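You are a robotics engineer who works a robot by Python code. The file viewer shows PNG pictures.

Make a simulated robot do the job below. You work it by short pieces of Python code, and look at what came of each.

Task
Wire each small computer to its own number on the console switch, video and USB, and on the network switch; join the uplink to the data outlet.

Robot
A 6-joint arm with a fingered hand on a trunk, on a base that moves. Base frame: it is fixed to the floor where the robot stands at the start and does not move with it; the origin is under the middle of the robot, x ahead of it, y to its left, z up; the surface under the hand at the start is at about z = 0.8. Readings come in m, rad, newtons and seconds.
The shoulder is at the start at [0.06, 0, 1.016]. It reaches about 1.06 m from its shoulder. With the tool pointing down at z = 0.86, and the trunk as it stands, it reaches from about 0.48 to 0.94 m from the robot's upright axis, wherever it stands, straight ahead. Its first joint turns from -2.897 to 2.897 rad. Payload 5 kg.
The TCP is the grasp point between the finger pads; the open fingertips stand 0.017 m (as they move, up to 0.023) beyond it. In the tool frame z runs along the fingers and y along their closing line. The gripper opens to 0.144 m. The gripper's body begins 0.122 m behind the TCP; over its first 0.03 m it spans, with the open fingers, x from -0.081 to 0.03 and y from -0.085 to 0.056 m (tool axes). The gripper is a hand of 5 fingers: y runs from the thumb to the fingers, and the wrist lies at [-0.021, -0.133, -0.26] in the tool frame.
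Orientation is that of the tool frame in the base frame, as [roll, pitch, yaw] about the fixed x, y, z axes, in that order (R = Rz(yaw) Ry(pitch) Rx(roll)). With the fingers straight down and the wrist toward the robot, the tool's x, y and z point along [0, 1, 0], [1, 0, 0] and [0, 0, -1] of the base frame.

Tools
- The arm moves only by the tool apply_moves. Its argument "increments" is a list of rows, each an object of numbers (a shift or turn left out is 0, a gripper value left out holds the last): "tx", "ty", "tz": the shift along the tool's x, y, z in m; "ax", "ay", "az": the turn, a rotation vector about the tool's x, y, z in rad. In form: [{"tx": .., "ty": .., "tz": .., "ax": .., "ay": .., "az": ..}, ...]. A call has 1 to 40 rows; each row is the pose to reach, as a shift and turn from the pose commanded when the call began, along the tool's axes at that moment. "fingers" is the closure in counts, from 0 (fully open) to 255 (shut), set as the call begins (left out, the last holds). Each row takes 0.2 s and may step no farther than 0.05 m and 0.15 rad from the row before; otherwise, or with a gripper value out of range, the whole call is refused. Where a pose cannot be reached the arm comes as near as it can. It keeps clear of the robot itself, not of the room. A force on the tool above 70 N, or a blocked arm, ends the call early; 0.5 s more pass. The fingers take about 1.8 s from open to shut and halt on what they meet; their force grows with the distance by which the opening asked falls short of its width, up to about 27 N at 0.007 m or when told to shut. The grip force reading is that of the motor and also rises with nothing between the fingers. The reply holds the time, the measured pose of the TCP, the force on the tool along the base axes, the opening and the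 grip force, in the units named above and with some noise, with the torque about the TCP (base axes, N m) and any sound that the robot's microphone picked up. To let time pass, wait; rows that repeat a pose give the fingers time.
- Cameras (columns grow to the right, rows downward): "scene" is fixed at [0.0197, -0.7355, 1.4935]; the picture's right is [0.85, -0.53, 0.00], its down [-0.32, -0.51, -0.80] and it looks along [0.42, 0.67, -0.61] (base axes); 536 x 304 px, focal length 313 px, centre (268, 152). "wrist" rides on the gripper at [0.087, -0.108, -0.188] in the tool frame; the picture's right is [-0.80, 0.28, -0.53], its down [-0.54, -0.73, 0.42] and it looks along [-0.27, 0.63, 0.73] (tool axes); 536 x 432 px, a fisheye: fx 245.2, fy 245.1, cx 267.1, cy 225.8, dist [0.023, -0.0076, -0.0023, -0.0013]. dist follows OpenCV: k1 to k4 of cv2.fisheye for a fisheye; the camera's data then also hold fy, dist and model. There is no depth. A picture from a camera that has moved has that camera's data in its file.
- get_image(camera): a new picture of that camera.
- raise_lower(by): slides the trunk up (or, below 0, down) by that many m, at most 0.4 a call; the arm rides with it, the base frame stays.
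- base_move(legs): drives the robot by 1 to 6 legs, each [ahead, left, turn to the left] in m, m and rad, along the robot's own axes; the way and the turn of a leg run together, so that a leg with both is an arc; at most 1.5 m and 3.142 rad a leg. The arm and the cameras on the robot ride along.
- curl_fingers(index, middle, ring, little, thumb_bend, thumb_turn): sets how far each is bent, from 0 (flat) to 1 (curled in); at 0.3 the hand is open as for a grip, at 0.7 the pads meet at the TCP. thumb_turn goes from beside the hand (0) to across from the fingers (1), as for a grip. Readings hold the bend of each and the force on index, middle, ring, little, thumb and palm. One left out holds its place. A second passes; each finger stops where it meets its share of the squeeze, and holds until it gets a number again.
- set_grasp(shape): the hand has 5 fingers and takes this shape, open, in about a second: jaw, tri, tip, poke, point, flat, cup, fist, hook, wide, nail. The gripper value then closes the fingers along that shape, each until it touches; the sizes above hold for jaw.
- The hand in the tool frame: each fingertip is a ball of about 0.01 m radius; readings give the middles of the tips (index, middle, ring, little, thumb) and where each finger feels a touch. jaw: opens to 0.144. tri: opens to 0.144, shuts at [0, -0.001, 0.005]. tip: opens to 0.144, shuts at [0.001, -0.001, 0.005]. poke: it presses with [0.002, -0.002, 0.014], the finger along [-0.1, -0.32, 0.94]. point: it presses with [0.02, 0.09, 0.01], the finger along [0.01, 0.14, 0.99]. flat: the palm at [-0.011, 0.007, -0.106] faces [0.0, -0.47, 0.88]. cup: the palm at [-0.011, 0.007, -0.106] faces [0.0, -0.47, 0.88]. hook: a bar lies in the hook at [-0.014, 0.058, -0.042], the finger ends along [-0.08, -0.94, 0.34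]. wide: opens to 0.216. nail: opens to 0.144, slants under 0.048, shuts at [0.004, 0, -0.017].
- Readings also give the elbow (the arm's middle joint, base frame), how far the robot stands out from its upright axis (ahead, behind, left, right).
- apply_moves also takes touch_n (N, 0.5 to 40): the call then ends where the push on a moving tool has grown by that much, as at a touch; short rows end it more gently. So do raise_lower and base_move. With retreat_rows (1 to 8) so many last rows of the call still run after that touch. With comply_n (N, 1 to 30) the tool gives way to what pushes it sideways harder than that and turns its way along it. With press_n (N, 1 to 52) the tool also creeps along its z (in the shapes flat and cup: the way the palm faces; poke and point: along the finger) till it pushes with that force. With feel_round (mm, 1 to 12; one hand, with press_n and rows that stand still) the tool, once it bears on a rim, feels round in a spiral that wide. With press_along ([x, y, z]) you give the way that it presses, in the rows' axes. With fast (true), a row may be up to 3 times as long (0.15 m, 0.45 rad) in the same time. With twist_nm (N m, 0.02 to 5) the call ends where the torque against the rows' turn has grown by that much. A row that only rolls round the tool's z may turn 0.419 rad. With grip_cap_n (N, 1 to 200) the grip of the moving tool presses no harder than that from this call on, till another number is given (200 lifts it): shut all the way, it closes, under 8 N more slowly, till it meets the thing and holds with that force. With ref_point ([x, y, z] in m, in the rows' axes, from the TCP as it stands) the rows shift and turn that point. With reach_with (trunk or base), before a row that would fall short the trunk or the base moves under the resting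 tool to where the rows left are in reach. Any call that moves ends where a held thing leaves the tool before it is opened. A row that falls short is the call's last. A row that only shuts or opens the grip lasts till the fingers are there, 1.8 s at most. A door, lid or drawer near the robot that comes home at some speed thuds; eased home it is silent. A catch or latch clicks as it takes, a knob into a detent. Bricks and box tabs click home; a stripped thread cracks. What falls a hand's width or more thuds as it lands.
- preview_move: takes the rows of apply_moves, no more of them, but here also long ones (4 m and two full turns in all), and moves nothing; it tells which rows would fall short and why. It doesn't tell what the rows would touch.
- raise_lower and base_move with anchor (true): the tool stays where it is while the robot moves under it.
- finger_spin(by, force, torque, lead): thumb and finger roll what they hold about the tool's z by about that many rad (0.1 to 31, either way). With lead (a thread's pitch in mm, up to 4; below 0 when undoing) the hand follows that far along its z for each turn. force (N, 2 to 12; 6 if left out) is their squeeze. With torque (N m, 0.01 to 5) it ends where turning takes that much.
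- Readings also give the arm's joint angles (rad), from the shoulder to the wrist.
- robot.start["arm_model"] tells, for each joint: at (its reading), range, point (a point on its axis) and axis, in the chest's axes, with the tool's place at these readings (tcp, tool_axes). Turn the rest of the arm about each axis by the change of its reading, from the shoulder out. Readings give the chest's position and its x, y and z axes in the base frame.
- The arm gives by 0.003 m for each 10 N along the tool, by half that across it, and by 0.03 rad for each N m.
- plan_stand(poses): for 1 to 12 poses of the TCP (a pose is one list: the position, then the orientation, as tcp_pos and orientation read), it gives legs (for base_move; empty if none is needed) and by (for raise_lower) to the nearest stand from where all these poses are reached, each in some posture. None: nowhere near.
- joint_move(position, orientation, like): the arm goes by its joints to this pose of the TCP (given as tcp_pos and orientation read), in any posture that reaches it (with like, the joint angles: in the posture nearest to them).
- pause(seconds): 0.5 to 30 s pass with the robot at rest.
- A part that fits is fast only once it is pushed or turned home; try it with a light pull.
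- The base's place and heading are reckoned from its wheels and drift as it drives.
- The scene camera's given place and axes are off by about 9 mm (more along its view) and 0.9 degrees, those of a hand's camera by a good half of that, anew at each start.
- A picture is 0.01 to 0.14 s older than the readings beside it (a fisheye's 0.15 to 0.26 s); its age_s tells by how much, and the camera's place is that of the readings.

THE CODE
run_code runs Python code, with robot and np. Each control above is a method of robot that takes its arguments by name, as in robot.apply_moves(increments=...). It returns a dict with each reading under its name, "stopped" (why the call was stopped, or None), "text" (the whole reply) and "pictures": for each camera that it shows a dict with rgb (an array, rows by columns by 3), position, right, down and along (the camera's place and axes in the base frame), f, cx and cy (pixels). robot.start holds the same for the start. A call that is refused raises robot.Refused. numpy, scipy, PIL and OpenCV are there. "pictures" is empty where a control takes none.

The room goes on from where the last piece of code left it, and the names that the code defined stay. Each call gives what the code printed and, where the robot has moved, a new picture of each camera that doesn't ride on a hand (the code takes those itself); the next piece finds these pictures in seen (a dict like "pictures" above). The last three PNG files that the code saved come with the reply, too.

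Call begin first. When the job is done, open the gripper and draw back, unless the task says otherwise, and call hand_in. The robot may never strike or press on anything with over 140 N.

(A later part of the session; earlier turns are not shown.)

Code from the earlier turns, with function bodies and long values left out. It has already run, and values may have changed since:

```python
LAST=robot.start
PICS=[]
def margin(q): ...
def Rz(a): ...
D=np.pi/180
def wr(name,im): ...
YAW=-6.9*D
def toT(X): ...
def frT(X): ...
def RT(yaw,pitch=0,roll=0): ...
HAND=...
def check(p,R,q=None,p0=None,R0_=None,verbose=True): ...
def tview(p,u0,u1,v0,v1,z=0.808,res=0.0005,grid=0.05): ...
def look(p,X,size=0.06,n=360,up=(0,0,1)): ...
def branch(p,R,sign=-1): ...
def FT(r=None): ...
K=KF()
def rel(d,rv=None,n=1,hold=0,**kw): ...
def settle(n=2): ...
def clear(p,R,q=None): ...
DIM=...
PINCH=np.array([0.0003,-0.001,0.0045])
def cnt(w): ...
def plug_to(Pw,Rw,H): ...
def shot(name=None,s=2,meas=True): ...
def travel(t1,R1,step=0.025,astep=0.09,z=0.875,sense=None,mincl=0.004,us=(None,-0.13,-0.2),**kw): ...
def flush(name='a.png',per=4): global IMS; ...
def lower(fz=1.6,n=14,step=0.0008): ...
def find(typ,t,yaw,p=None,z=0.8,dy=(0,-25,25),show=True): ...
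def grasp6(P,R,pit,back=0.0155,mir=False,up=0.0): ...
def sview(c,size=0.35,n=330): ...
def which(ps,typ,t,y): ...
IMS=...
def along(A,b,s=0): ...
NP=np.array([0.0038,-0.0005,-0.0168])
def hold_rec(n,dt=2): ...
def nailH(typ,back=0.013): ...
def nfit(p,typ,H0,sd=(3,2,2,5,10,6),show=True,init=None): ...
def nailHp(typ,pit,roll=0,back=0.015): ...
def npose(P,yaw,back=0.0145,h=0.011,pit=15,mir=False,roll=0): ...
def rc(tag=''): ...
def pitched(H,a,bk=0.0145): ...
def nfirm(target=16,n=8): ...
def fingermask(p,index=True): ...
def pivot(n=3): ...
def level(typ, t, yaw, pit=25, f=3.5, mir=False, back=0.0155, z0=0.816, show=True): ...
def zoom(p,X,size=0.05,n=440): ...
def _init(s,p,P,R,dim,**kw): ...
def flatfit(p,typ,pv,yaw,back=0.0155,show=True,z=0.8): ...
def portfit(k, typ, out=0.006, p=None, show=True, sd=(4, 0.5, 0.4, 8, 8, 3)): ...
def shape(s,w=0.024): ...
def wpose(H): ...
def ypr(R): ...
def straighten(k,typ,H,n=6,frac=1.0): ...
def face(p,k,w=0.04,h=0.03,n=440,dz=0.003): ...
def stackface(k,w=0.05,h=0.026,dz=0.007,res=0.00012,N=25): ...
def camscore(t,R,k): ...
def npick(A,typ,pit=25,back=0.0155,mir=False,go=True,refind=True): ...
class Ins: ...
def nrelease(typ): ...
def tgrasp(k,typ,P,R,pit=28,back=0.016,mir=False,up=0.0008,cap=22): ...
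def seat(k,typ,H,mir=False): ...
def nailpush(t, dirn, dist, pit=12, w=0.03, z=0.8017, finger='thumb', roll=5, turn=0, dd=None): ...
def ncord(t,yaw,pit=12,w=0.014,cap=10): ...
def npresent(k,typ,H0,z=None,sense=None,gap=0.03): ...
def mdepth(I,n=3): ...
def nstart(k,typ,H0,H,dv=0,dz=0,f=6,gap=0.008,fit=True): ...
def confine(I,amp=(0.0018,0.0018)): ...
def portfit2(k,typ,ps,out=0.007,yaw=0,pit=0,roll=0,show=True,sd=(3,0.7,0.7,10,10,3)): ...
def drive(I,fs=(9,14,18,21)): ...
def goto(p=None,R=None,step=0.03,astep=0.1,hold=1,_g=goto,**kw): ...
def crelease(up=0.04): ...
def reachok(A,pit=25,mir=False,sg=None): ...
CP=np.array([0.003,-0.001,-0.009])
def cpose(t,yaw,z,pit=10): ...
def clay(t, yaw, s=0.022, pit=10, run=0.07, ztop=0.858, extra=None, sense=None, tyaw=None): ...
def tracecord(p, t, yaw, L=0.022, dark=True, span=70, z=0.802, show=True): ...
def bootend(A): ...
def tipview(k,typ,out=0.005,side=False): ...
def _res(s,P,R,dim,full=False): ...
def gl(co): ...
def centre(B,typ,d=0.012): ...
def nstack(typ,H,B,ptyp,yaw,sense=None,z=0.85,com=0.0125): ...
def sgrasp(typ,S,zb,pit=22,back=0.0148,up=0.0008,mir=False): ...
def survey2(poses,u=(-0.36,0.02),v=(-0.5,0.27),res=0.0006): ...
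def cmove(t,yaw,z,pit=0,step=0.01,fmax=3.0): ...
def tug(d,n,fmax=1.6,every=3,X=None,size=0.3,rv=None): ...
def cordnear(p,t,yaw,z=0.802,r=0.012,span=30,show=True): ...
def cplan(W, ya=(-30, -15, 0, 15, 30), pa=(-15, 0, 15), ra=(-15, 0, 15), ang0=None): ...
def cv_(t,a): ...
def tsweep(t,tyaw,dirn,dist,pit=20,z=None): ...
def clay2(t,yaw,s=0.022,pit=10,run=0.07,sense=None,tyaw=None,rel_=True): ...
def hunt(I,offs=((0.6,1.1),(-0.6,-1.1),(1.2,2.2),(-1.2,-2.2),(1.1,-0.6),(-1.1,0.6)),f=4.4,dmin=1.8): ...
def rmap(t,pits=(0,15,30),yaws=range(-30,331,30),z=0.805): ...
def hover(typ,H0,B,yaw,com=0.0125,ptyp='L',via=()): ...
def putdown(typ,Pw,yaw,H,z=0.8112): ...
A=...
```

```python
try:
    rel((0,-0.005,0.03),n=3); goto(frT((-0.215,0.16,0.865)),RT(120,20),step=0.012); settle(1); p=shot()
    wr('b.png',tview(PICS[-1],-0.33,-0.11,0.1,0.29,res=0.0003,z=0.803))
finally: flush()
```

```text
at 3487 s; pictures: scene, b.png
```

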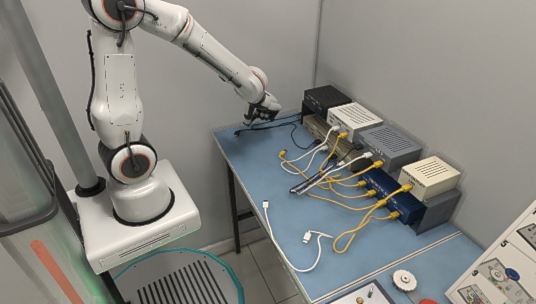

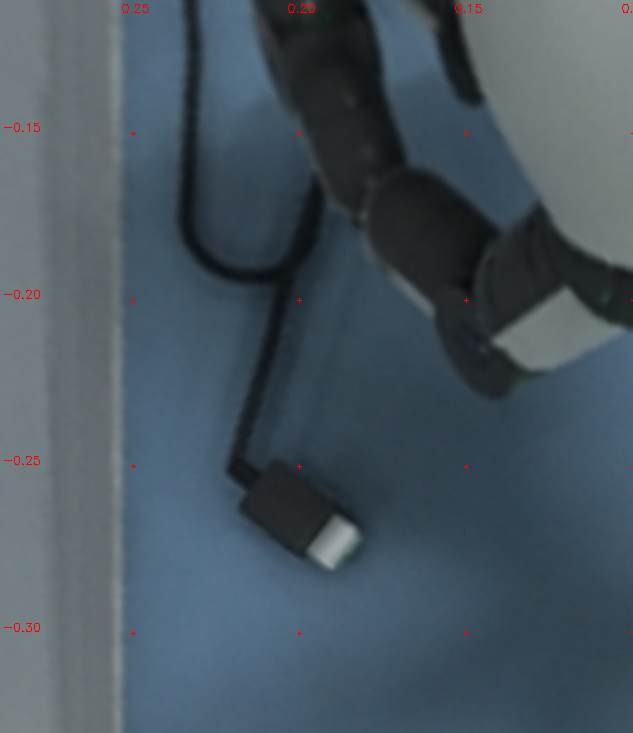

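```python
try:
    q,y=cordnear(p,(-0.215,0.209),163,r=0.006,span=8)
    for yw,pit in ((135,15),(140,15),(145,15),(140,20)):
        g,Rp=npose(frT((q[0],q[1],0.8)),yw,back=-0.003,pit=pit); qq=branch(g,Rp,1); print(yw,pit,np.round(qq,2),round(margin(qq),2),clear(g,Rp,qq))
    g,Rp=npose(frT((q[0],q[1],0.8)),140,back=-0.003,pit=16)
    goto(g+[0,0,0.035],Rp,step=0.012,fingers=cnt(0.014),grip_cap_n=5); settle(1); goto(g+[0,0,0.006],Rp,step=0.005,touch_n=3); lower(fz=2.2); print('ball h %.1f'%(((K.p+K.R@NP)[2]+FT()[2]/2200-0.8)*1e3),np.round(FT(),1)); IMS.append(look(shot(),frT((q[0],q[1],0.803)),0.09,330))
    for c in (5,10): rel((0,0,0),hold=3,fingers=255,grip_cap_n=c,meas=False)
    rc('cord'); rel((0,-0.004,0.015),n=3,hold=1); rc('cord up'); IMS.append(look(shot(),frT((q[0],q[1],0.803)),0.14,330))
finally: flush()
```

```text
cord at [-0.2147  0.2101] heading 163 score 58
135 15 [-0.2   0.3   0.    2.19  1.19  0.56 -1.69] 0.38 {'table': np.float64(-0.02), 'dev': np.float64(0.118), 'wall': np.float64(0.007), 'back': np.float64(0.251)}
140 15 [-0.19  0.33  0.    2.15  1.1   0.63 -1.71] 0.41 {'table': np.float64(-0.02), 'dev': np.float64(0.115), 'wall': np.float64(0.004), 'back': np.float64(0.247)}
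145 15 [-0.18  0.35  0.    2.11  1.01  0.71 -1.75] 0.45 {'table': np.float64(-0.02), 'dev': np.float64(0.112), 'wall': np.float64(0.001), 'back': np.float64(0.244)}
140 20 [-0.15  0.37  0.    2.12  1.07  0.74 -1.72] 0.45 {'table': np.float64(-0.02), 'dev': np.float64(0.109), 'wall': np.float64(0.006), 'back': np.float64(0.242)}
ball h 10.7 [-0.6 -1.   5.5]
cord w 0.0001 ff 0.2 4.1 F [-0.3 -1.6  4.3] None [[4.4, 6.9, -15.0], [4.3, -10.7, -18.6]]
cord up w 0.0001 ff 0.0 0.0 F [ 0.3 -0.5  0.5] None [[4.4, 6.9, -15.0], [3.7, -12.0, -17.9]]
at 3504 s; pictures: scene, a.png
```

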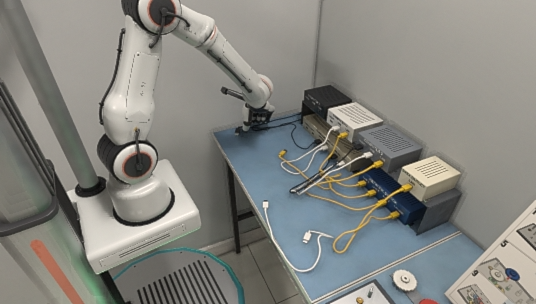

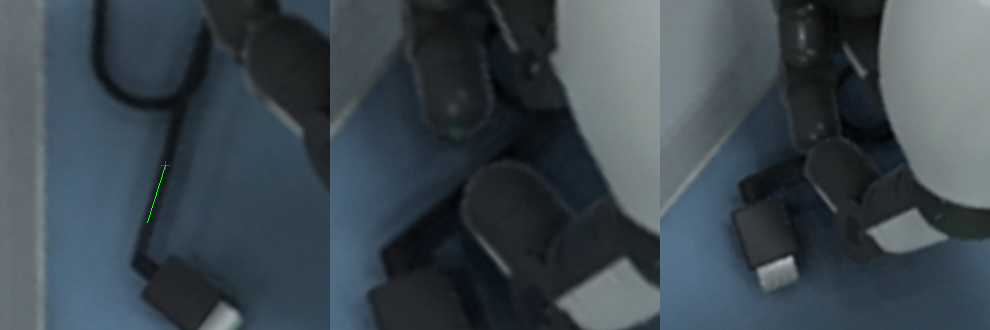

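```python
try:
    cmove((-0.205,0.175),135,0.815,pit=14); IMS.append(look(shot(),frT((-0.23,0.19,0.803)),0.16,330))
    cmove((-0.18,0.135),130,0.81,pit=12); IMS.append(look(shot(),frT((-0.21,0.17,0.803)),0.16,330))
    cmove((-0.15,0.095),130,0.806,pit=10); IMS.append(look(shot(),frT((-0.19,0.14,0.803)),0.16,330))
    crelease(0.05); settle(1); p=shot(); wr('b.png',tview(PICS[-1],-0.33,0.03,-0.06,0.27,res=0.0005,z=0.803))
finally: flush()
```

```text
cmove [-0.205  0.175  0.815] [-0.3  0.  -0.3]
cmove [-0.18   0.135  0.81 ] [-0.1 -0.1 -0.2]
cmove [-0.15   0.095  0.806] [ 0.  -0.1 -0.2]
at 3517 s; pictures: scene, b.png, a.png
```

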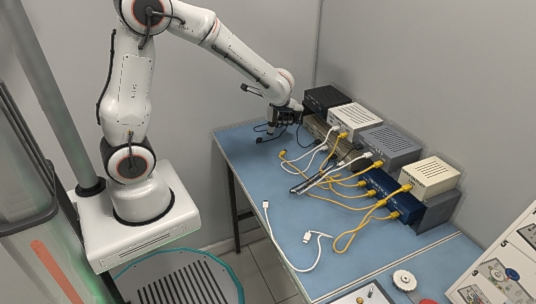

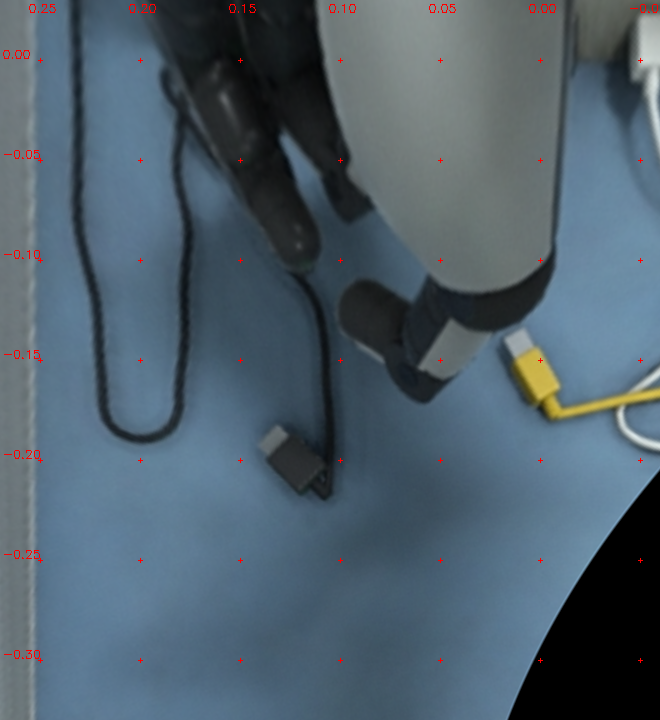

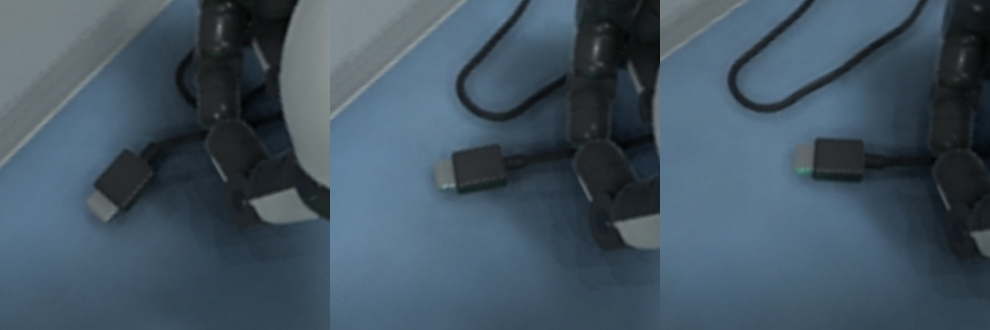

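```python
try:
    q,y=cordnear(p,(-0.158,0.106),180,r=0.006,span=12)
    ncord(q,170,pit=10); rel((0,0,0.004))
    cmove((-0.17,0.075),150,0.81,pit=10); cmove((-0.195,0.053),130,0.81,pit=10); IMS.append(look(shot(),frT((-0.2,0.1,0.803)),0.16,330))
    cmove((-0.222,0.048),125,0.806,pit=8); IMS.append(look(shot(),frT((-0.2,0.1,0.803)),0.16,330))
    crelease(0.06); goto(frT((-0.2,0.04,0.89)),RT(125,8)); settle(1); p=shot(); wr('b.png',tview(PICS[-1],-0.33,0.03,-0.06,0.27,res=0.0005,z=0.803))
finally: flush()
```

```text
cord at [-0.158   0.1064] heading 184 score 66
ball h 12.0
cord w 0.0001 ff 2.1 0.8 F [ 1.1 -0.3  3.2] [[-5.0, -5.9, 9.0], [-4.5, 8.4, 10.6]] [[6.2, 8.2, -14.9], [4.1, -10.1, -17.7]]
cord up w 0.0001 ff 0.0 0.0 F [ 0.1 -0.1  0.2] None [[5.6, 8.8, -14.9], [3.2, -10.7, -17.5]]
cmove [-0.169  0.075  0.81 ] [0.3 0.  0. ]
cmove [-0.195  0.053  0.811] [-0.1  0.   0.1]
cmove [-0.222  0.048  0.805] [-0.1 -0.2 -0. ]
at 3546 s; pictures: scene, b.png, a.png
```

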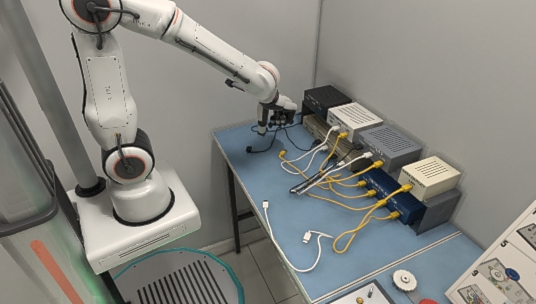

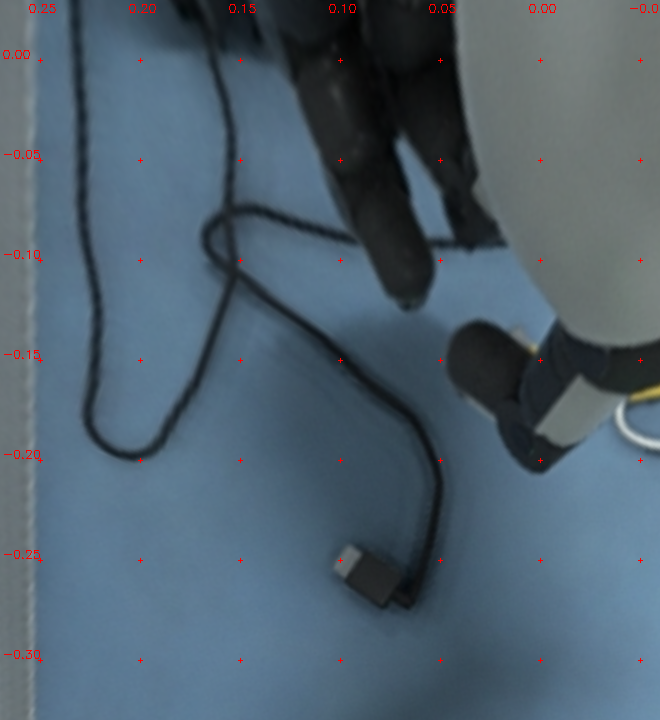

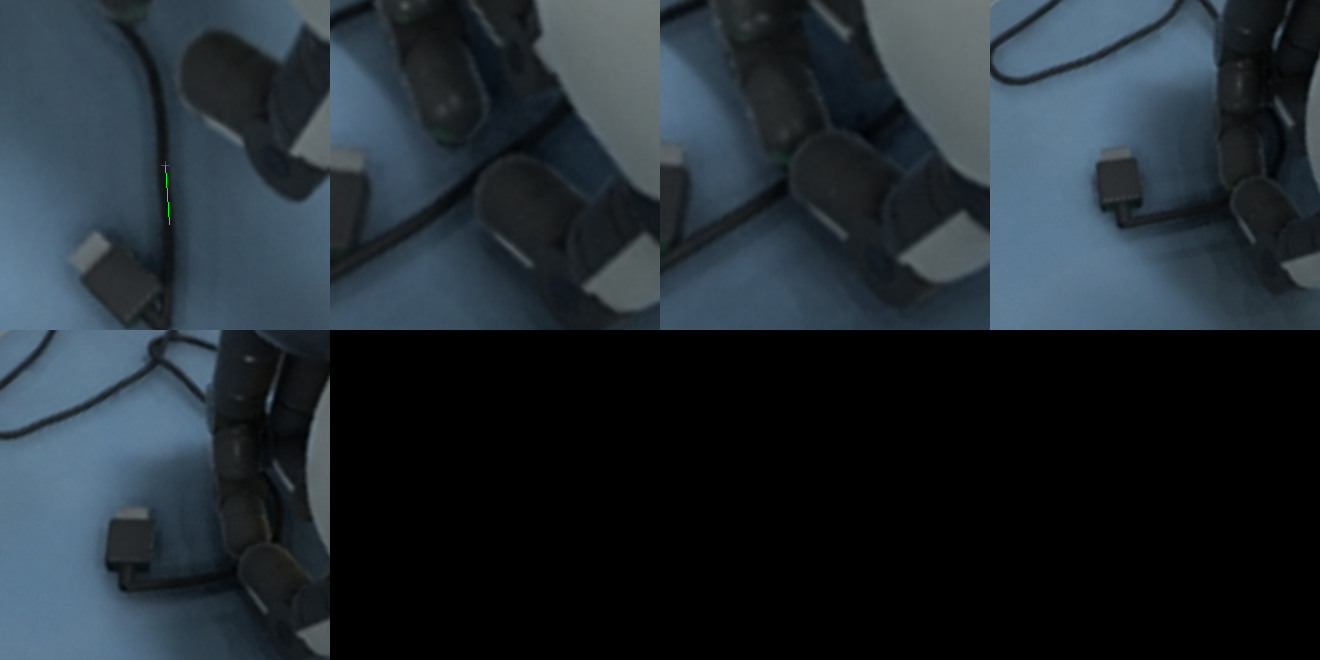

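```python
def enh(im,g=2.2):
    f=im.astype(np.float32); return np.clip((f/255)**0.6*255*1.25-20,0,255).astype(np.uint8)
try:
    X=frT((-0.09,0.155,0.804)); ims=[]
    for t,yw,pit in (((-0.125,0.105,0.85),75,25),((-0.09,0.10,0.85),125,12)):
        travel(t,RT(yw,pit),z=0.88); settle(1); p=shot(); ims.append(enh(look(p,X,0.09,500))); print(np.round(toT(p['position']),3))
    wr('b.png',np.hstack(ims)); wr('c.png',enh(tview(PICS[-2],-0.22,0.12,0.0,0.27,res=0.0005,z=0.803)))
finally: flush()
```

```text
NO ROUTE (-0.125, 0.105, 0.85) (np.float64(74.99999999999999), np.float64(25.0))
Traceback (most recent call last):
  File "code310", line 6, in <module>
    travel(t,RT(yw,pit),z=0.88); settle(1); p=shot(); ims.append(enh(look(p,X,0.09,500))); print(np.round(toT(p['position']),3))
    ~~~~~~^^^^^^^^^^^^^^^^^^^^^
  File "code44", line 41, in travel
    if ps is None: print('NO ROUTE',t1,yp(R1)); raise RuntimeError('no route')
                                                ^^^^^^^^^^^^^^^^^^^^^^^^^^^^^^
RuntimeError: no route
at 3546 s; pictures: none, as the robot has not moved
```

```python
try:
    X=frT((-0.09,0.155,0.804)); ims=[]
    for t,yw,pit in (((-0.085,0.10,0.845),125,10),((-0.11,0.095,0.845),105,15),((-0.13,0.10,0.845),60,15)):
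        qq=check(frT(t),RT(yw,pit))
        travel(t,RT(yw,pit),z=0.86,mincl=0.002); settle(1); p=shot(); ims.append(enh(look(p,X,0.09,440))); print(np.round(toT(p['position']),3))
finally:
    if ims: wr('b.png',np.hstack(ims)); wr('c.png',enh(tview(PICS[-1],-0.22,0.12,0.0,0.27,res=0.0005,z=0.803)))
    flush()
```

```text
q [ 0.02  0.35  0.    1.93  0.79  0.62 -1.36] margin 0.32 jump 0.04 err 0.0000 {'table': 0.031, 'dev': -0.001, 'wall': 0.124, 'back': 0.132}
NO ROUTE (-0.085, 0.1, 0.845) (np.float64(125.00000000000001), np.float64(9.999999999999998))
Traceback (most recent call last):
  File "code311", line 5, in <module>
    travel(t,RT(yw,pit),z=0.86,mincl=0.002); settle(1); p=shot(); ims.append(enh(look(p,X,0.09,440))); print(np.round(toT(p['position']),3))
    ~~~~~~^^^^^^^^^^^^^^^^^^^^^^^^^^^^^^^^^
  File "code44", line 41, in travel
    if ps is None: print('NO ROUTE',t1,yp(R1)); raise RuntimeError('no route')
                                                ^^^^^^^^^^^^^^^^^^^^^^^^^^^^^^
RuntimeError: no route
at 3546 s; pictures: none, as the robot has not moved
```

```python
def trygo(t,R,mincl=0.004,**kw):
    q,m,j,e,cl=check(frT(t),R,verbose=False)
    if m>0.04 and j<0.45 and e<0.002 and min(cl['dev'],cl['wall'],cl['back'])>mincl and cl['table']>-0.012: goto(frT(t),R,step=0.02,astep=0.08,**kw); return True
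    try: travel(t,R,z=max(t[2],0.87),**kw); return True
    except RuntimeError as ex: print(ex,np.round(q,2),m,j,cl); return False
try:
    X=frT((-0.09,0.155,0.804)); ims=[]
    for t,yw,pit in (((-0.105,0.10,0.845),120,8),((-0.13,0.10,0.845),60,12)):
        if trygo(t,RT(yw,pit)): settle(1); p=shot(); ims.append(enh(look(p,X,0.09,500))); print(np.round(toT(p['position']),3))
finally:
    if ims: wr('b.png',np.hstack(ims)); wr('c.png',enh(tview(PICS[-1],-0.22,0.12,0.0,0.27,res=0.0005,z=0.803)))
    flush()
```

```text
[-0.235  0.099  1.044]
[-0.204  0.2    1.047]
at 3555 s; pictures: scene, b.png, c.png
```

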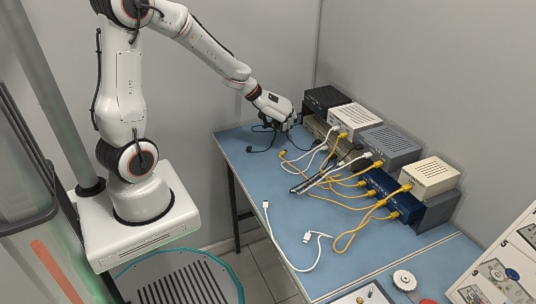

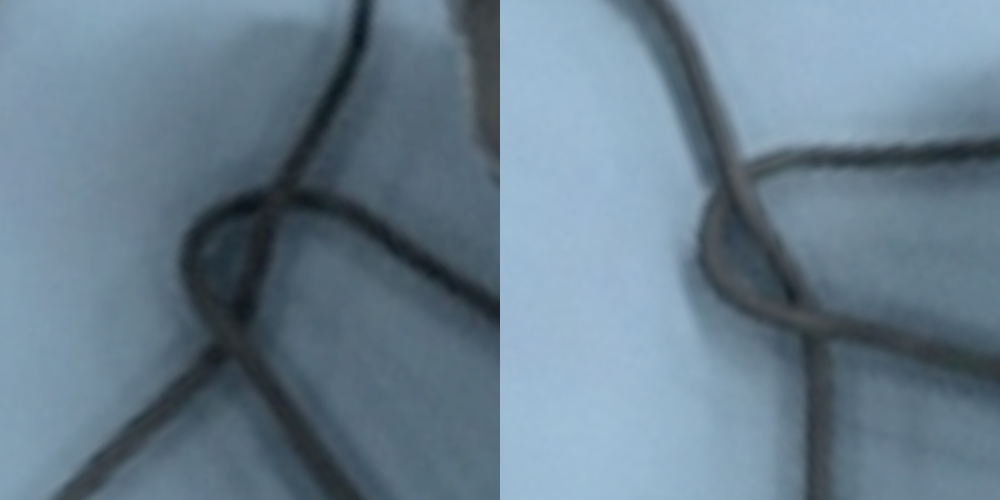

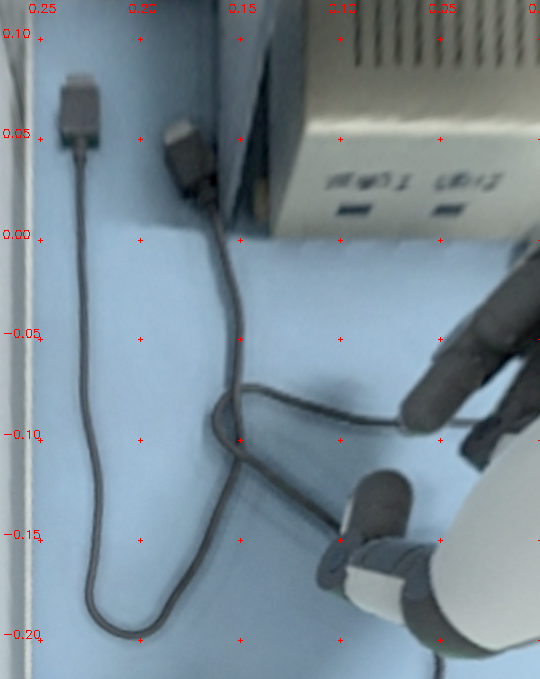

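```python
try:
    trygo((-0.22,0.04,0.87),RT(40,0)); settle(1); p=shot()
    A=find('V',(-0.252,0.092),60,p); B=find('L',(-0.149,0.008),30,p)
    wr('b.png',tview(PICS[-1],-0.33,0.03,-0.06,0.27,res=0.0005,z=0.803))
    for pit in (-5,0,5,10): reachok(A,pit)
finally: flush()
```

```text
find V [-0.2541  0.0905  0.8047] yaw 57.5 [0.08]
find L [-0.1499  0.009   0.8056] yaw 31.7 [0.24]
reach -5 (array([-0.57,  0.11,  0.  ,  2.39, -1.24,  0.91,  1.78]), np.float64(0.17), {'table': 0.001, 'dev': 0.199, 'wall': 0.015, 'back': 0.332})
reach 0 (array([-0.55,  0.07,  0.  ,  2.45, -1.29,  0.82,  1.91]), np.float64(0.11), {'table': 0.0, 'dev': 0.203, 'wall': 0.028, 'back': 0.336})
reach 5 (array([-0.53,  0.03,  0.  ,  2.51, -1.37,  0.73,  2.06]), np.float64(0.06), {'table': -0.0, 'dev': 0.205, 'wall': 0.041, 'back': 0.338})
reach 10 (array([-0.5 , -0.  ,  0.  ,  2.57, -1.48,  0.64,  2.24]), np.float64(-0.0), {'table': -0.0, 'dev': 0.207, 'wall': 0.054, 'back': 0.34})
at 3558 s; pictures: scene, b.png, a.png
```

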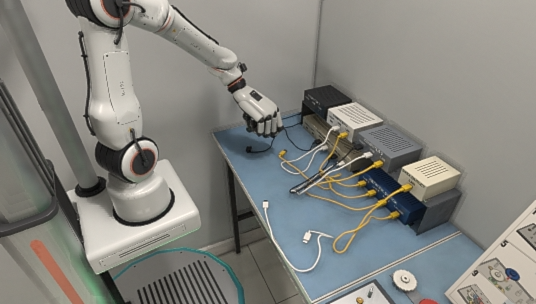

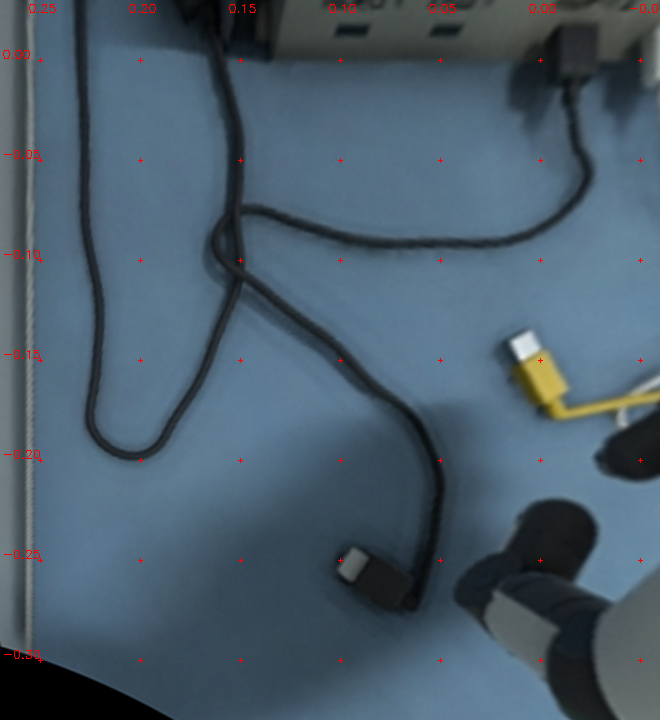

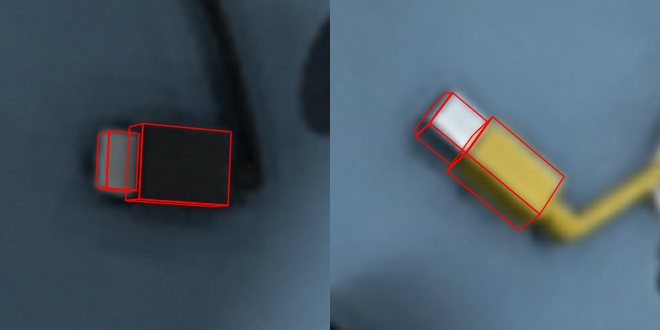

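```python
try:
    H0=npick(A,'V',pit=-3,back=0.0135); rel((0,0,0.016),n=3,hold=1); rc('up')
    g,Rp=plug_to(frT((-0.215,0.015,0.832)),Rz(YAW+25*D),H0); check(g,Rp); goto(g,Rp,step=0.012,astep=0.07)
    Pw,yaw,H=hover('V',H0,B,8,com=0.012,via=[(-0.035,-0.005,0.018)])
finally: flush()
```

```text
find V [-0.2534  0.0893  0.8047] yaw 54.2 [0.03]
ball h 11.8
down w 0.031 ff 0.5 0.1 F [0.9 0.5 3.4] None [[2.2, 25.8, -16.4], [3.0, -26.6, -17.7]]
shut w 0.0173 ff 15.5 15.7 F [0.5 0.4 2.6] [[-1.7, -7.4, 2.5], [-3.1, 6.5, 5.8]] [[4.7, 19.4, -16.7], [1.9, -15.9, -17.4]]
  nose [ 22.5   5.6 -10.5] roll -0.1 yaw -7.5 pitch -3.1 contacts in plug [[-8.6, -9.1, 4.2], [-14.5, 11.8, 4.7]]
up w 0.0164 ff 14.4 14.2 F [ 0.3  0.3 -0.6] [[-0.8, -8.2, 3.0], [-2.0, 6.8, 3.7]] [[4.7, 19.4, -16.7], [3.2, -16.9, -17.7]]
q [-0.4   0.14  0.    2.26 -1.13  1.12  1.78] margin 0.19 jump 0.02 err 0.0000 {'table': -0.001, 'dev': 0.173, 'wall': 0.025, 'back': 0.306}
 w 0.0164 ff 14.4 14.0 F [-0.2 -0.4 -0.1] [[-1.1, -7.8, 2.8], [-0.9, 8.1, 3.0]] [[4.7, 19.4, -16.7], [3.2, -16.9, -17.7]]
  nose [ 23.3   4.1 -11.5] roll -0.2 yaw -5.6 pitch -2.0 contacts in plug [[-10.3, -9.3, 3.1], [-13.6, 10.8, 4.0]]
at 3582 s; pictures: scene, a.png
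```

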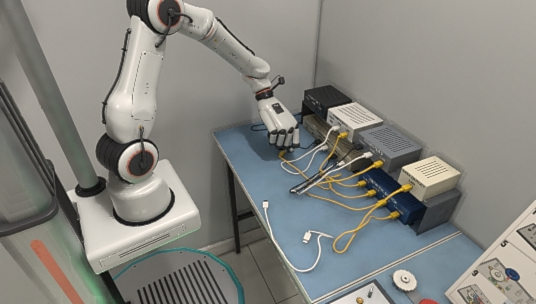

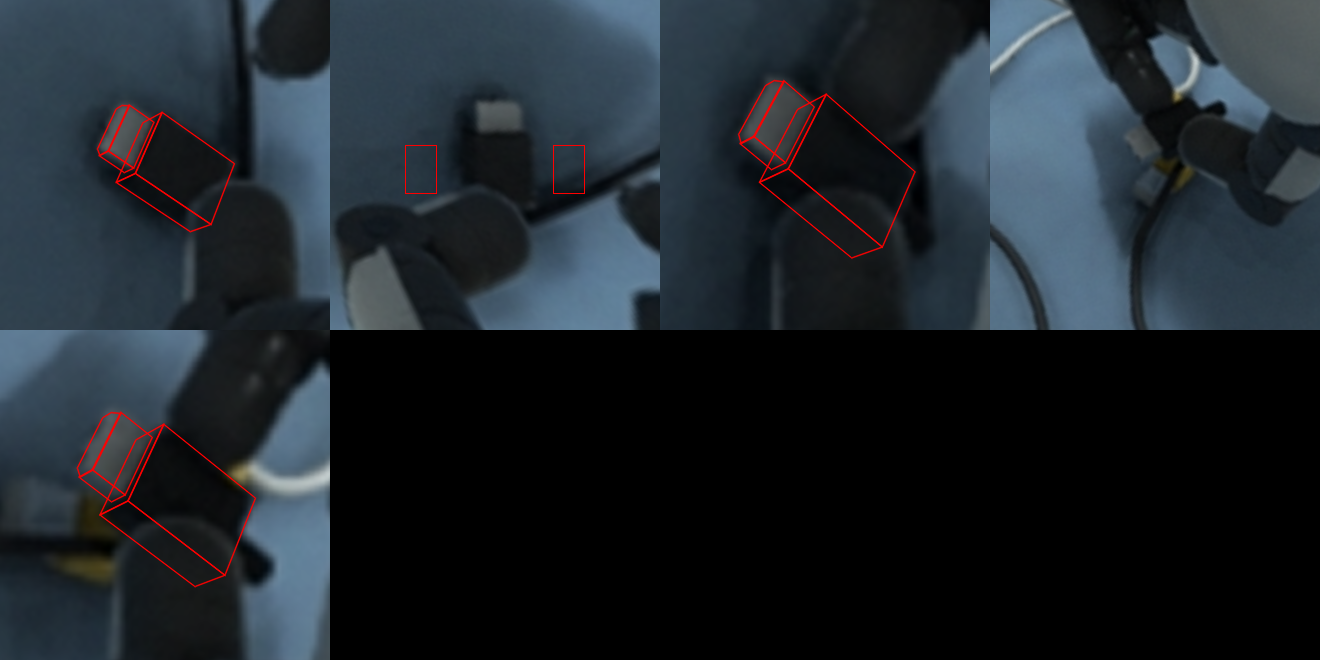

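```python
try:
    p=shot('c.png'); wr('b.png',enh(tview(PICS[-1],-0.3,0.0,-0.06,0.24,res=0.0005,z=0.803))); sview((-0.16,0.05,0.82),0.3)
finally: flush()
```

```text
at 3583 s; pictures: scene, c.png, b.png, a.png
```

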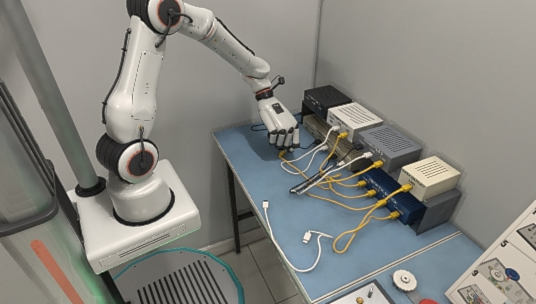

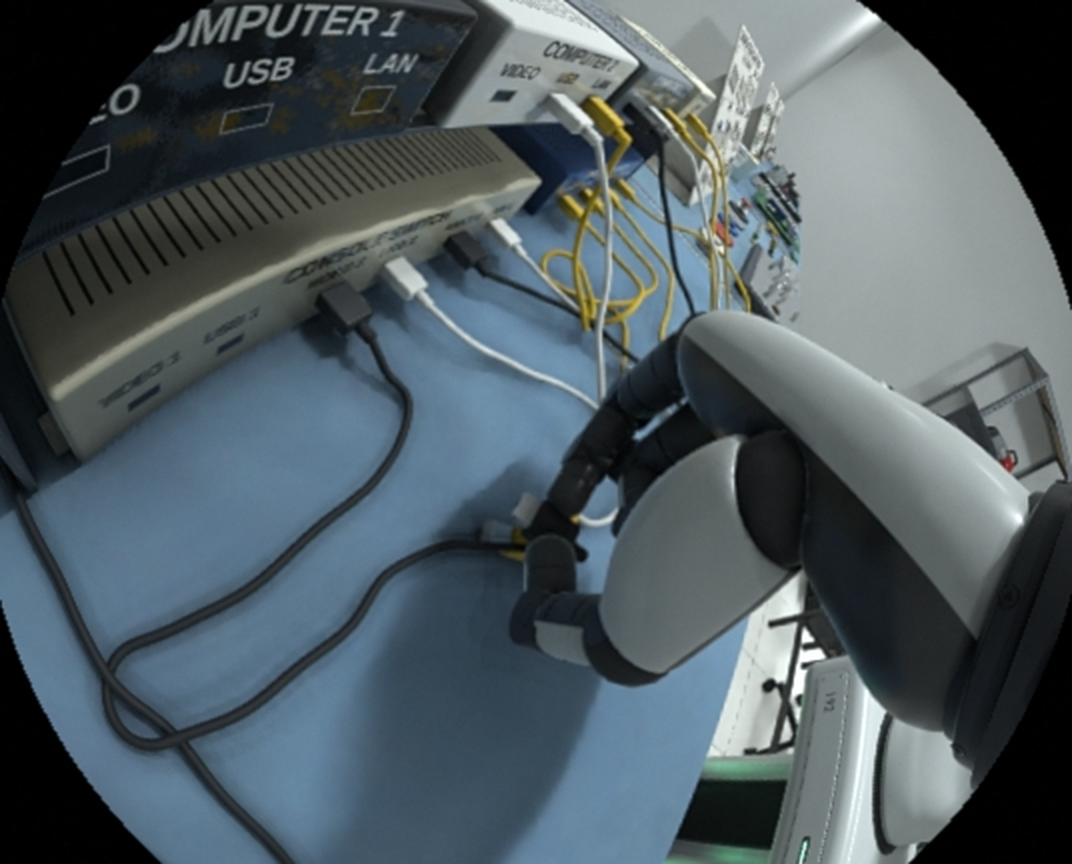

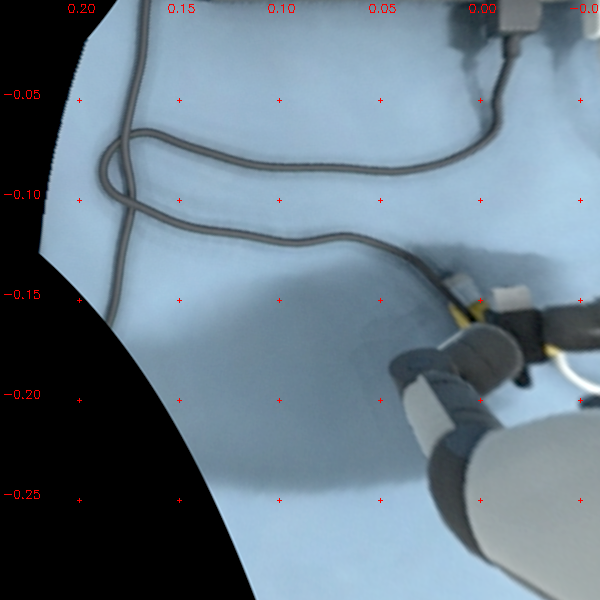

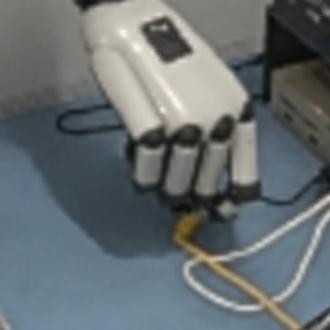

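```python
try:
    yaw=178; Rb=Rz(YAW+yaw*D); Pw=centre(B,'L')+Rb@[0.012,0,0]; Pw[2]=0.8+DIM['L'][2]+DIM['V'][2]/2
    for pit in (10,14,18):
        gg,RR=grasp6(Pw,Rb,pit,back=0.0148,up=0.0012); qq=branch(gg,RR,1); print(pit,None if qq is None else (np.round(qq,2),round(margin(qq),2),clear(gg,RR,qq)))
    g,Rp=plug_to(Pw,Rb,H); rel((-0.01,0.01,0.04),n=4)
    travel(toT(g+Rz(YAW)@[-0.005,0.0,0.04]),Rp,z=0.86,step=0.015,astep=0.07,sense=+1); rc()
    Pw,yaw,H=hover('V',H,B,178,com=0.012,via=[(-0.012,-0.012,0.025)])
    wr('b.png',enh(tview(PICS[-1],-0.3,0.0,-0.1,0.2,res=0.0005,z=0.803)))
finally: flush()
```

```text
10 (array([ 0.22,  0.53,  0.  ,  1.72,  0.28,  1.42, -2.34]), np.float64(0.67), {'table': np.float64(0.008), 'dev': np.float64(0.054), 'wall': np.float64(0.196), 'back': np.float64(0.148)})
14 (array([ 0.21,  0.58,  0.  ,  1.66,  0.23,  1.5 , -2.31]), np.float64(0.7), {'table': np.float64(0.007), 'dev': np.float64(0.046), 'wall': np.float64(0.196), 'back': np.float64(0.131)})
18 (array([ 0.21,  0.63,  0.  ,  1.59,  0.18,  1.59, -2.28]), np.float64(0.72), {'table': np.float64(0.007), 'dev': np.float64(0.038), 'wall': np.float64(0.196), 'back': np.float64(0.115)})
 w 0.0155 ff 15.5 14.9 F [-0.  -0.6 -0.6] [[-1.7, -7.2, 4.1], [-0.9, 7.9, 3.6]] [[4.7, 19.4, -16.7], [3.0, -16.0, -17.8]]
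 w 0.0155 ff 15.4 14.9 F [ 0.1  0.1 -0.3] [[-2.1, -7.9, 4.0], [-1.1, 8.8, 3.6]] [[4.7, 19.4, -16.7], [3.0, -16.0, -17.8]]
  nose [ 23.6   4.4 -11.6] roll -0.4 yaw -6.0 pitch -2.7 contacts in plug [[-11.6, -9.3, 2.0], [-14.2, 9.2, 3.7]]
at 3602 s; pictures: scene, b.png, a.png
```

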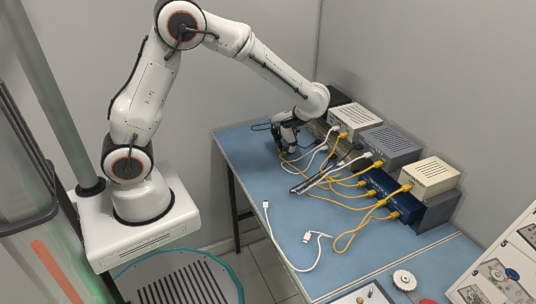

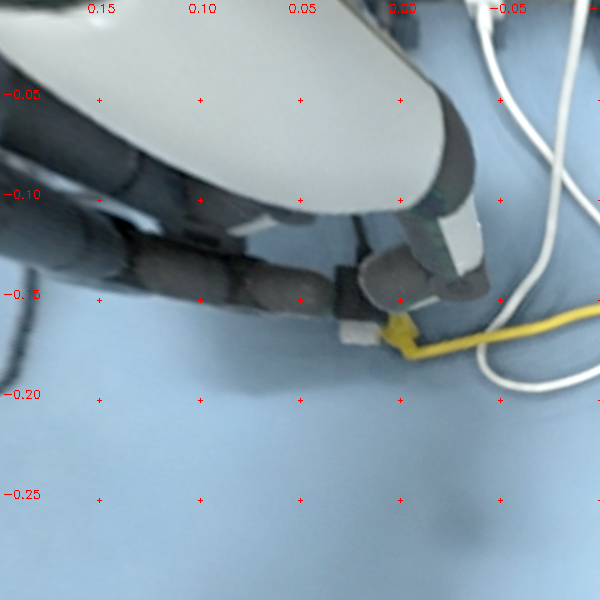

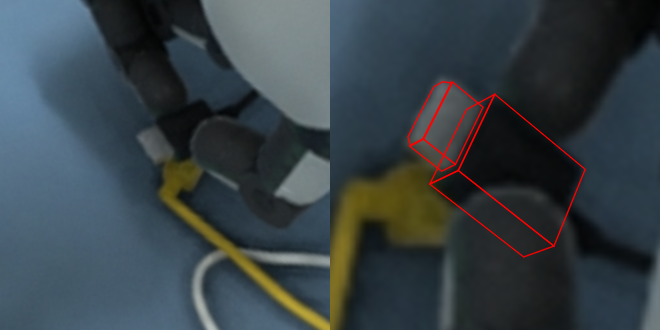

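```python
try:
    Pw,yaw,H=hover('V',H,B,186,com=0.0115)
    S=putdown('V',Pw,yaw,H)
finally: flush()
```

```text
w 0.0155 ff 15.5 14.8 F [ 0.  -0.1 -0.3] [[-2.1, -7.4, 4.1], [-1.5, 7.5, 3.7]] [[4.7, 19.4, -16.7], [3.0, -16.0, -17.8]]
  nose [ 23.7   4.1 -11.9] roll -0.5 yaw -5.8 pitch -3.2 contacts in plug [[-11.6, -10.0, 1.8], [-14.7, 10.3, 3.6]]
stack z 0.8 [ 0.1 -0.6  1.5]
find V [-0.1647 -0.0045  0.8159] yaw 196.7 [0.16]
at 3618 s; pictures: scene, a.png
```

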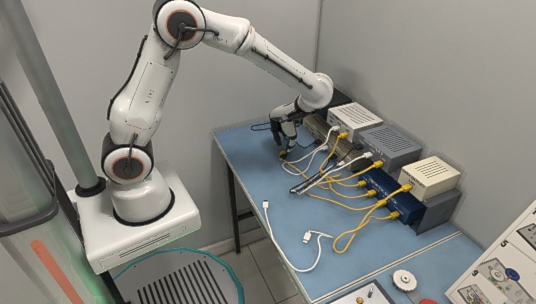

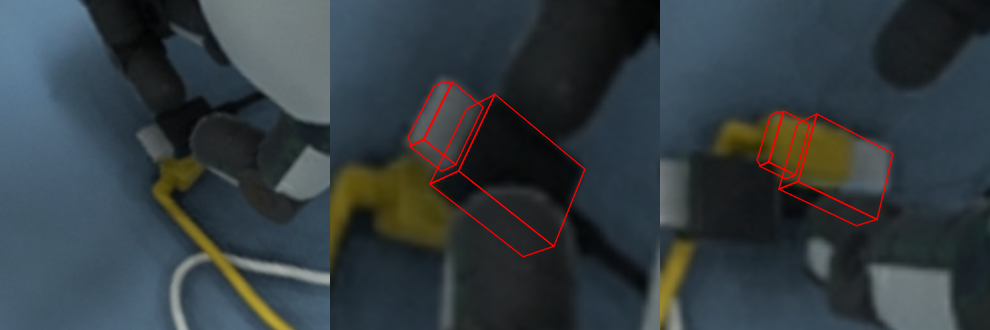

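```python
try:
    trygo((-0.14,0.01,0.875),RT(185,0)); settle(1); p=shot()
    wr('b.png',enh(tview(PICS[-1],-0.28,-0.02,-0.12,0.16,res=0.0004,z=0.805))); IMS.append(enh(look(p,frT((-0.175,-0.015,0.806)),0.09,330)))
    trygo((-0.15,-0.02,0.86),RT(130,10)); settle(1); p2=shot(); IMS.append(enh(look(p2,frT((-0.175,-0.015,0.806)),0.09,330)))
    wr('c.png',enh(tview(PICS[-1],-0.28,-0.02,-0.12,0.24,res=0.0005,z=0.805)))
finally: flush()
```

```text
at 3625 s; pictures: scene, b.png, c.png, a.png
```

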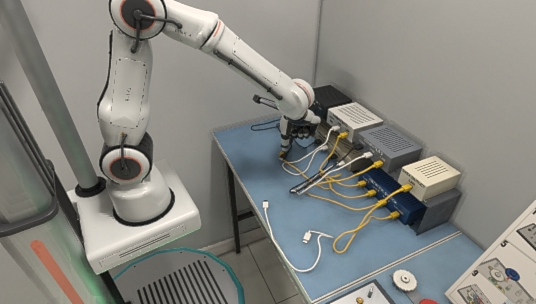

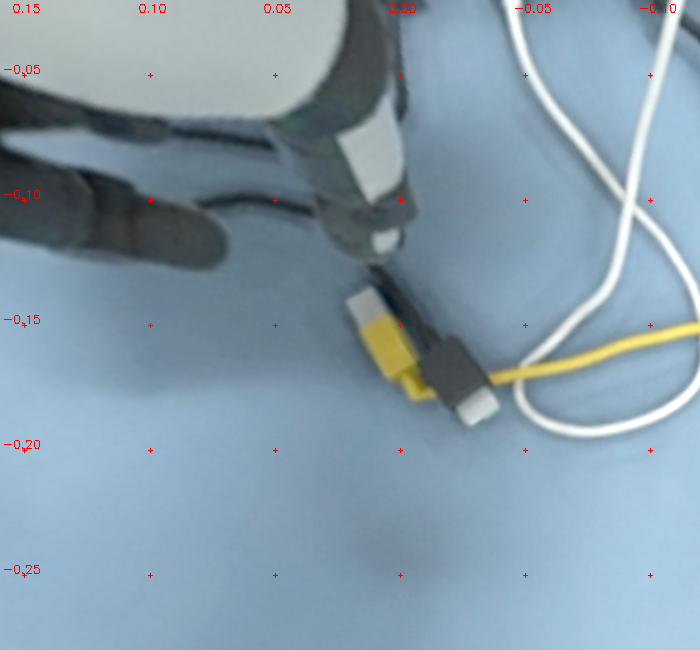

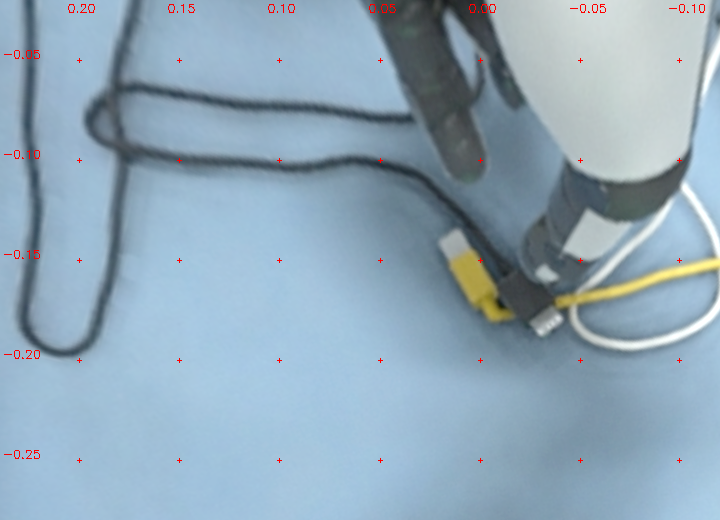

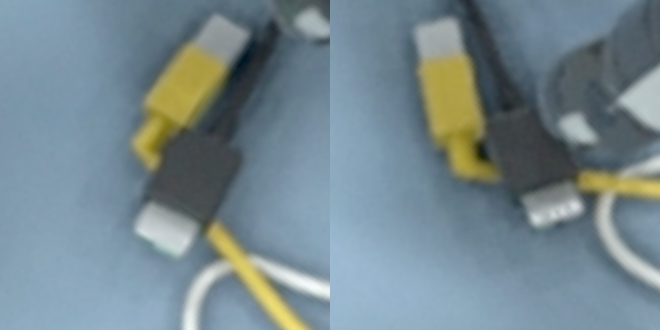

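```python
try:
    shape('nail',0.014); trygo((-0.14,0.13,0.865),RT(160,12)); settle(1); p=shot()
    q,y=cordnear(p,(-0.15,0.183),176,r=0.008,span=12)
    g,Rp=npose(frT((q[0],q[1],0.8)),165,back=-0.003,pit=12); qq=branch(g,Rp,1); print(np.round(qq,2),round(margin(qq),2),clear(g,Rp,qq))
    goto(g+[0,0,0.035],Rp,step=0.012,fingers=cnt(0.014),grip_cap_n=5); settle(1); goto(g+[0,0,0.006],Rp,step=0.005,touch_n=3); lower(fz=2.2); print('ball h %.1f'%(((K.p+K.R@NP)[2]+FT()[2]/2200-0.8)*1e3),np.round(FT(),1))
    for c in (5,10): rel((0,0,0),hold=3,fingers=255,grip_cap_n=c,meas=False)
    rel((0,0,0.005),hold=1); IMS.append(enh(look(shot(),frT((q[0],q[1],0.803)),0.12,330)))
    X=frT((-0.1,0.16,0.803))
    ok=tug(np.array([-0.014,-0.003,0]),6,fmax=1.6); sview((-0.12,0.15,0.81),0.3)
finally: flush()
```

```text
cord at [-0.1496  0.1861] heading 172 score 94
[-0.1   0.56  0.    1.77  0.63  1.04 -1.91] 0.8 {'table': np.float64(-0.02), 'dev': np.float64(0.049), 'wall': np.float64(0.015), 'back': np.float64(0.17)}
ball h 11.9 [-0.5 -1.2  5. ]
[-0.167  0.183  0.807] [ 0.   0.1 -0.2]
[-0.181  0.18   0.807] [-0.1  0.   0.2]
[-0.195  0.178  0.807] [0.2 0.2 0.2]
[-0.209  0.174  0.806] [-0.2 -0.1  0. ]
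[-0.223  0.171  0.806] [ 0.5 -0.1 -0.3]
[-0.237  0.168  0.807] [-0.1 -0.1  0.1]
at 3655 s; pictures: scene, a.png
```

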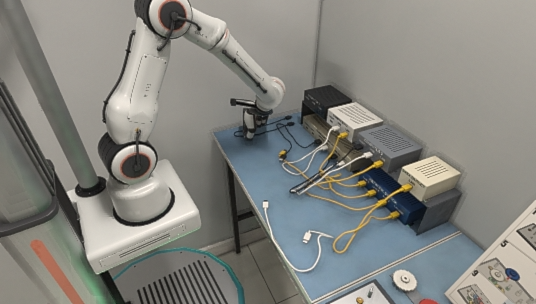

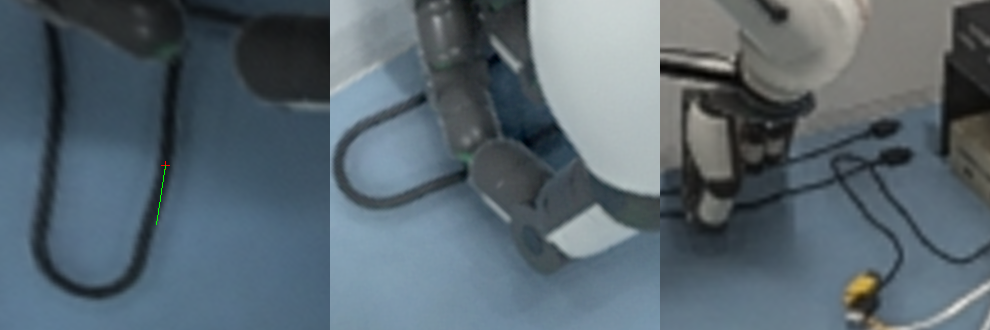

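```python
try:
    check(*cpose((-0.32,0.11),175,0.807,12))
    for i in range(2):
        ok=tug(np.array([-0.012,-0.007,0]),3,fmax=1.6,rv=(0,0,0.03)); sview((-0.16,0.14,0.81),0.33)
        if not ok: break
finally: flush()
```

```text
q [-0.01  0.23  0.    2.27  0.61  1.08 -2.24] margin 0.29 jump 0.04 err 0.0000 {'table': -0.017, 'dev': 0.139, 'wall': 0.041, 'back': 0.26}
[-0.249  0.161  0.807] [-0.2 -0.1 -0.2]
[-0.261  0.154  0.807] [ 0.3  0.1 -0.3]
[-0.273  0.147  0.807] [-0.3 -0.6  0.2]
[-0.286  0.14   0.807] [ 0.4 -0.2  0.1]
[-0.298  0.133  0.807] [ 0.3  0.2 -0.2]
[-0.31   0.126  0.807] [-0.1 -0.4  0.2]
at 3662 s; pictures: scene, a.png
```

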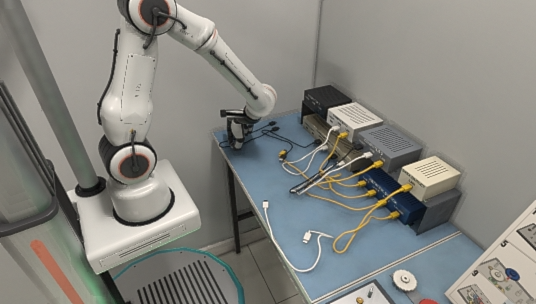

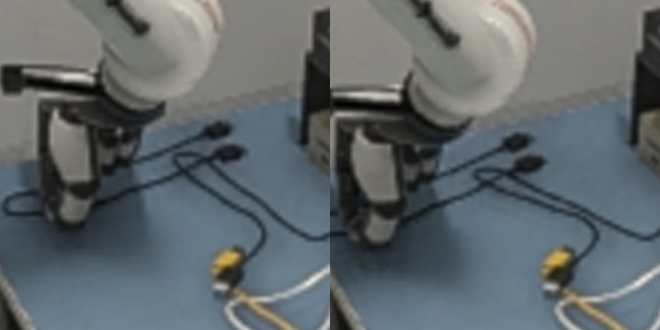

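```python
try:
    crelease(0.07); trygo((-0.15,0.08,0.885),RT(150,8)); trygo((-0.16,0.07,0.89),RT(60,8)); settle(1); p=shot()
    wr('b.png',enh(tview(PICS[-1],-0.38,0.03,-0.08,0.27,res=0.0005,z=0.803))); IMS.append(enh(look(p,frT((-0.12,0.17,0.804)),0.12,330))); print(np.round(LAST['joint angles'],2))
finally: flush()
```

```text
[-0.34 -0.01  0.    2.25 -1.09  0.7   1.54]
at 3673 s; pictures: scene, b.png, a.png
```

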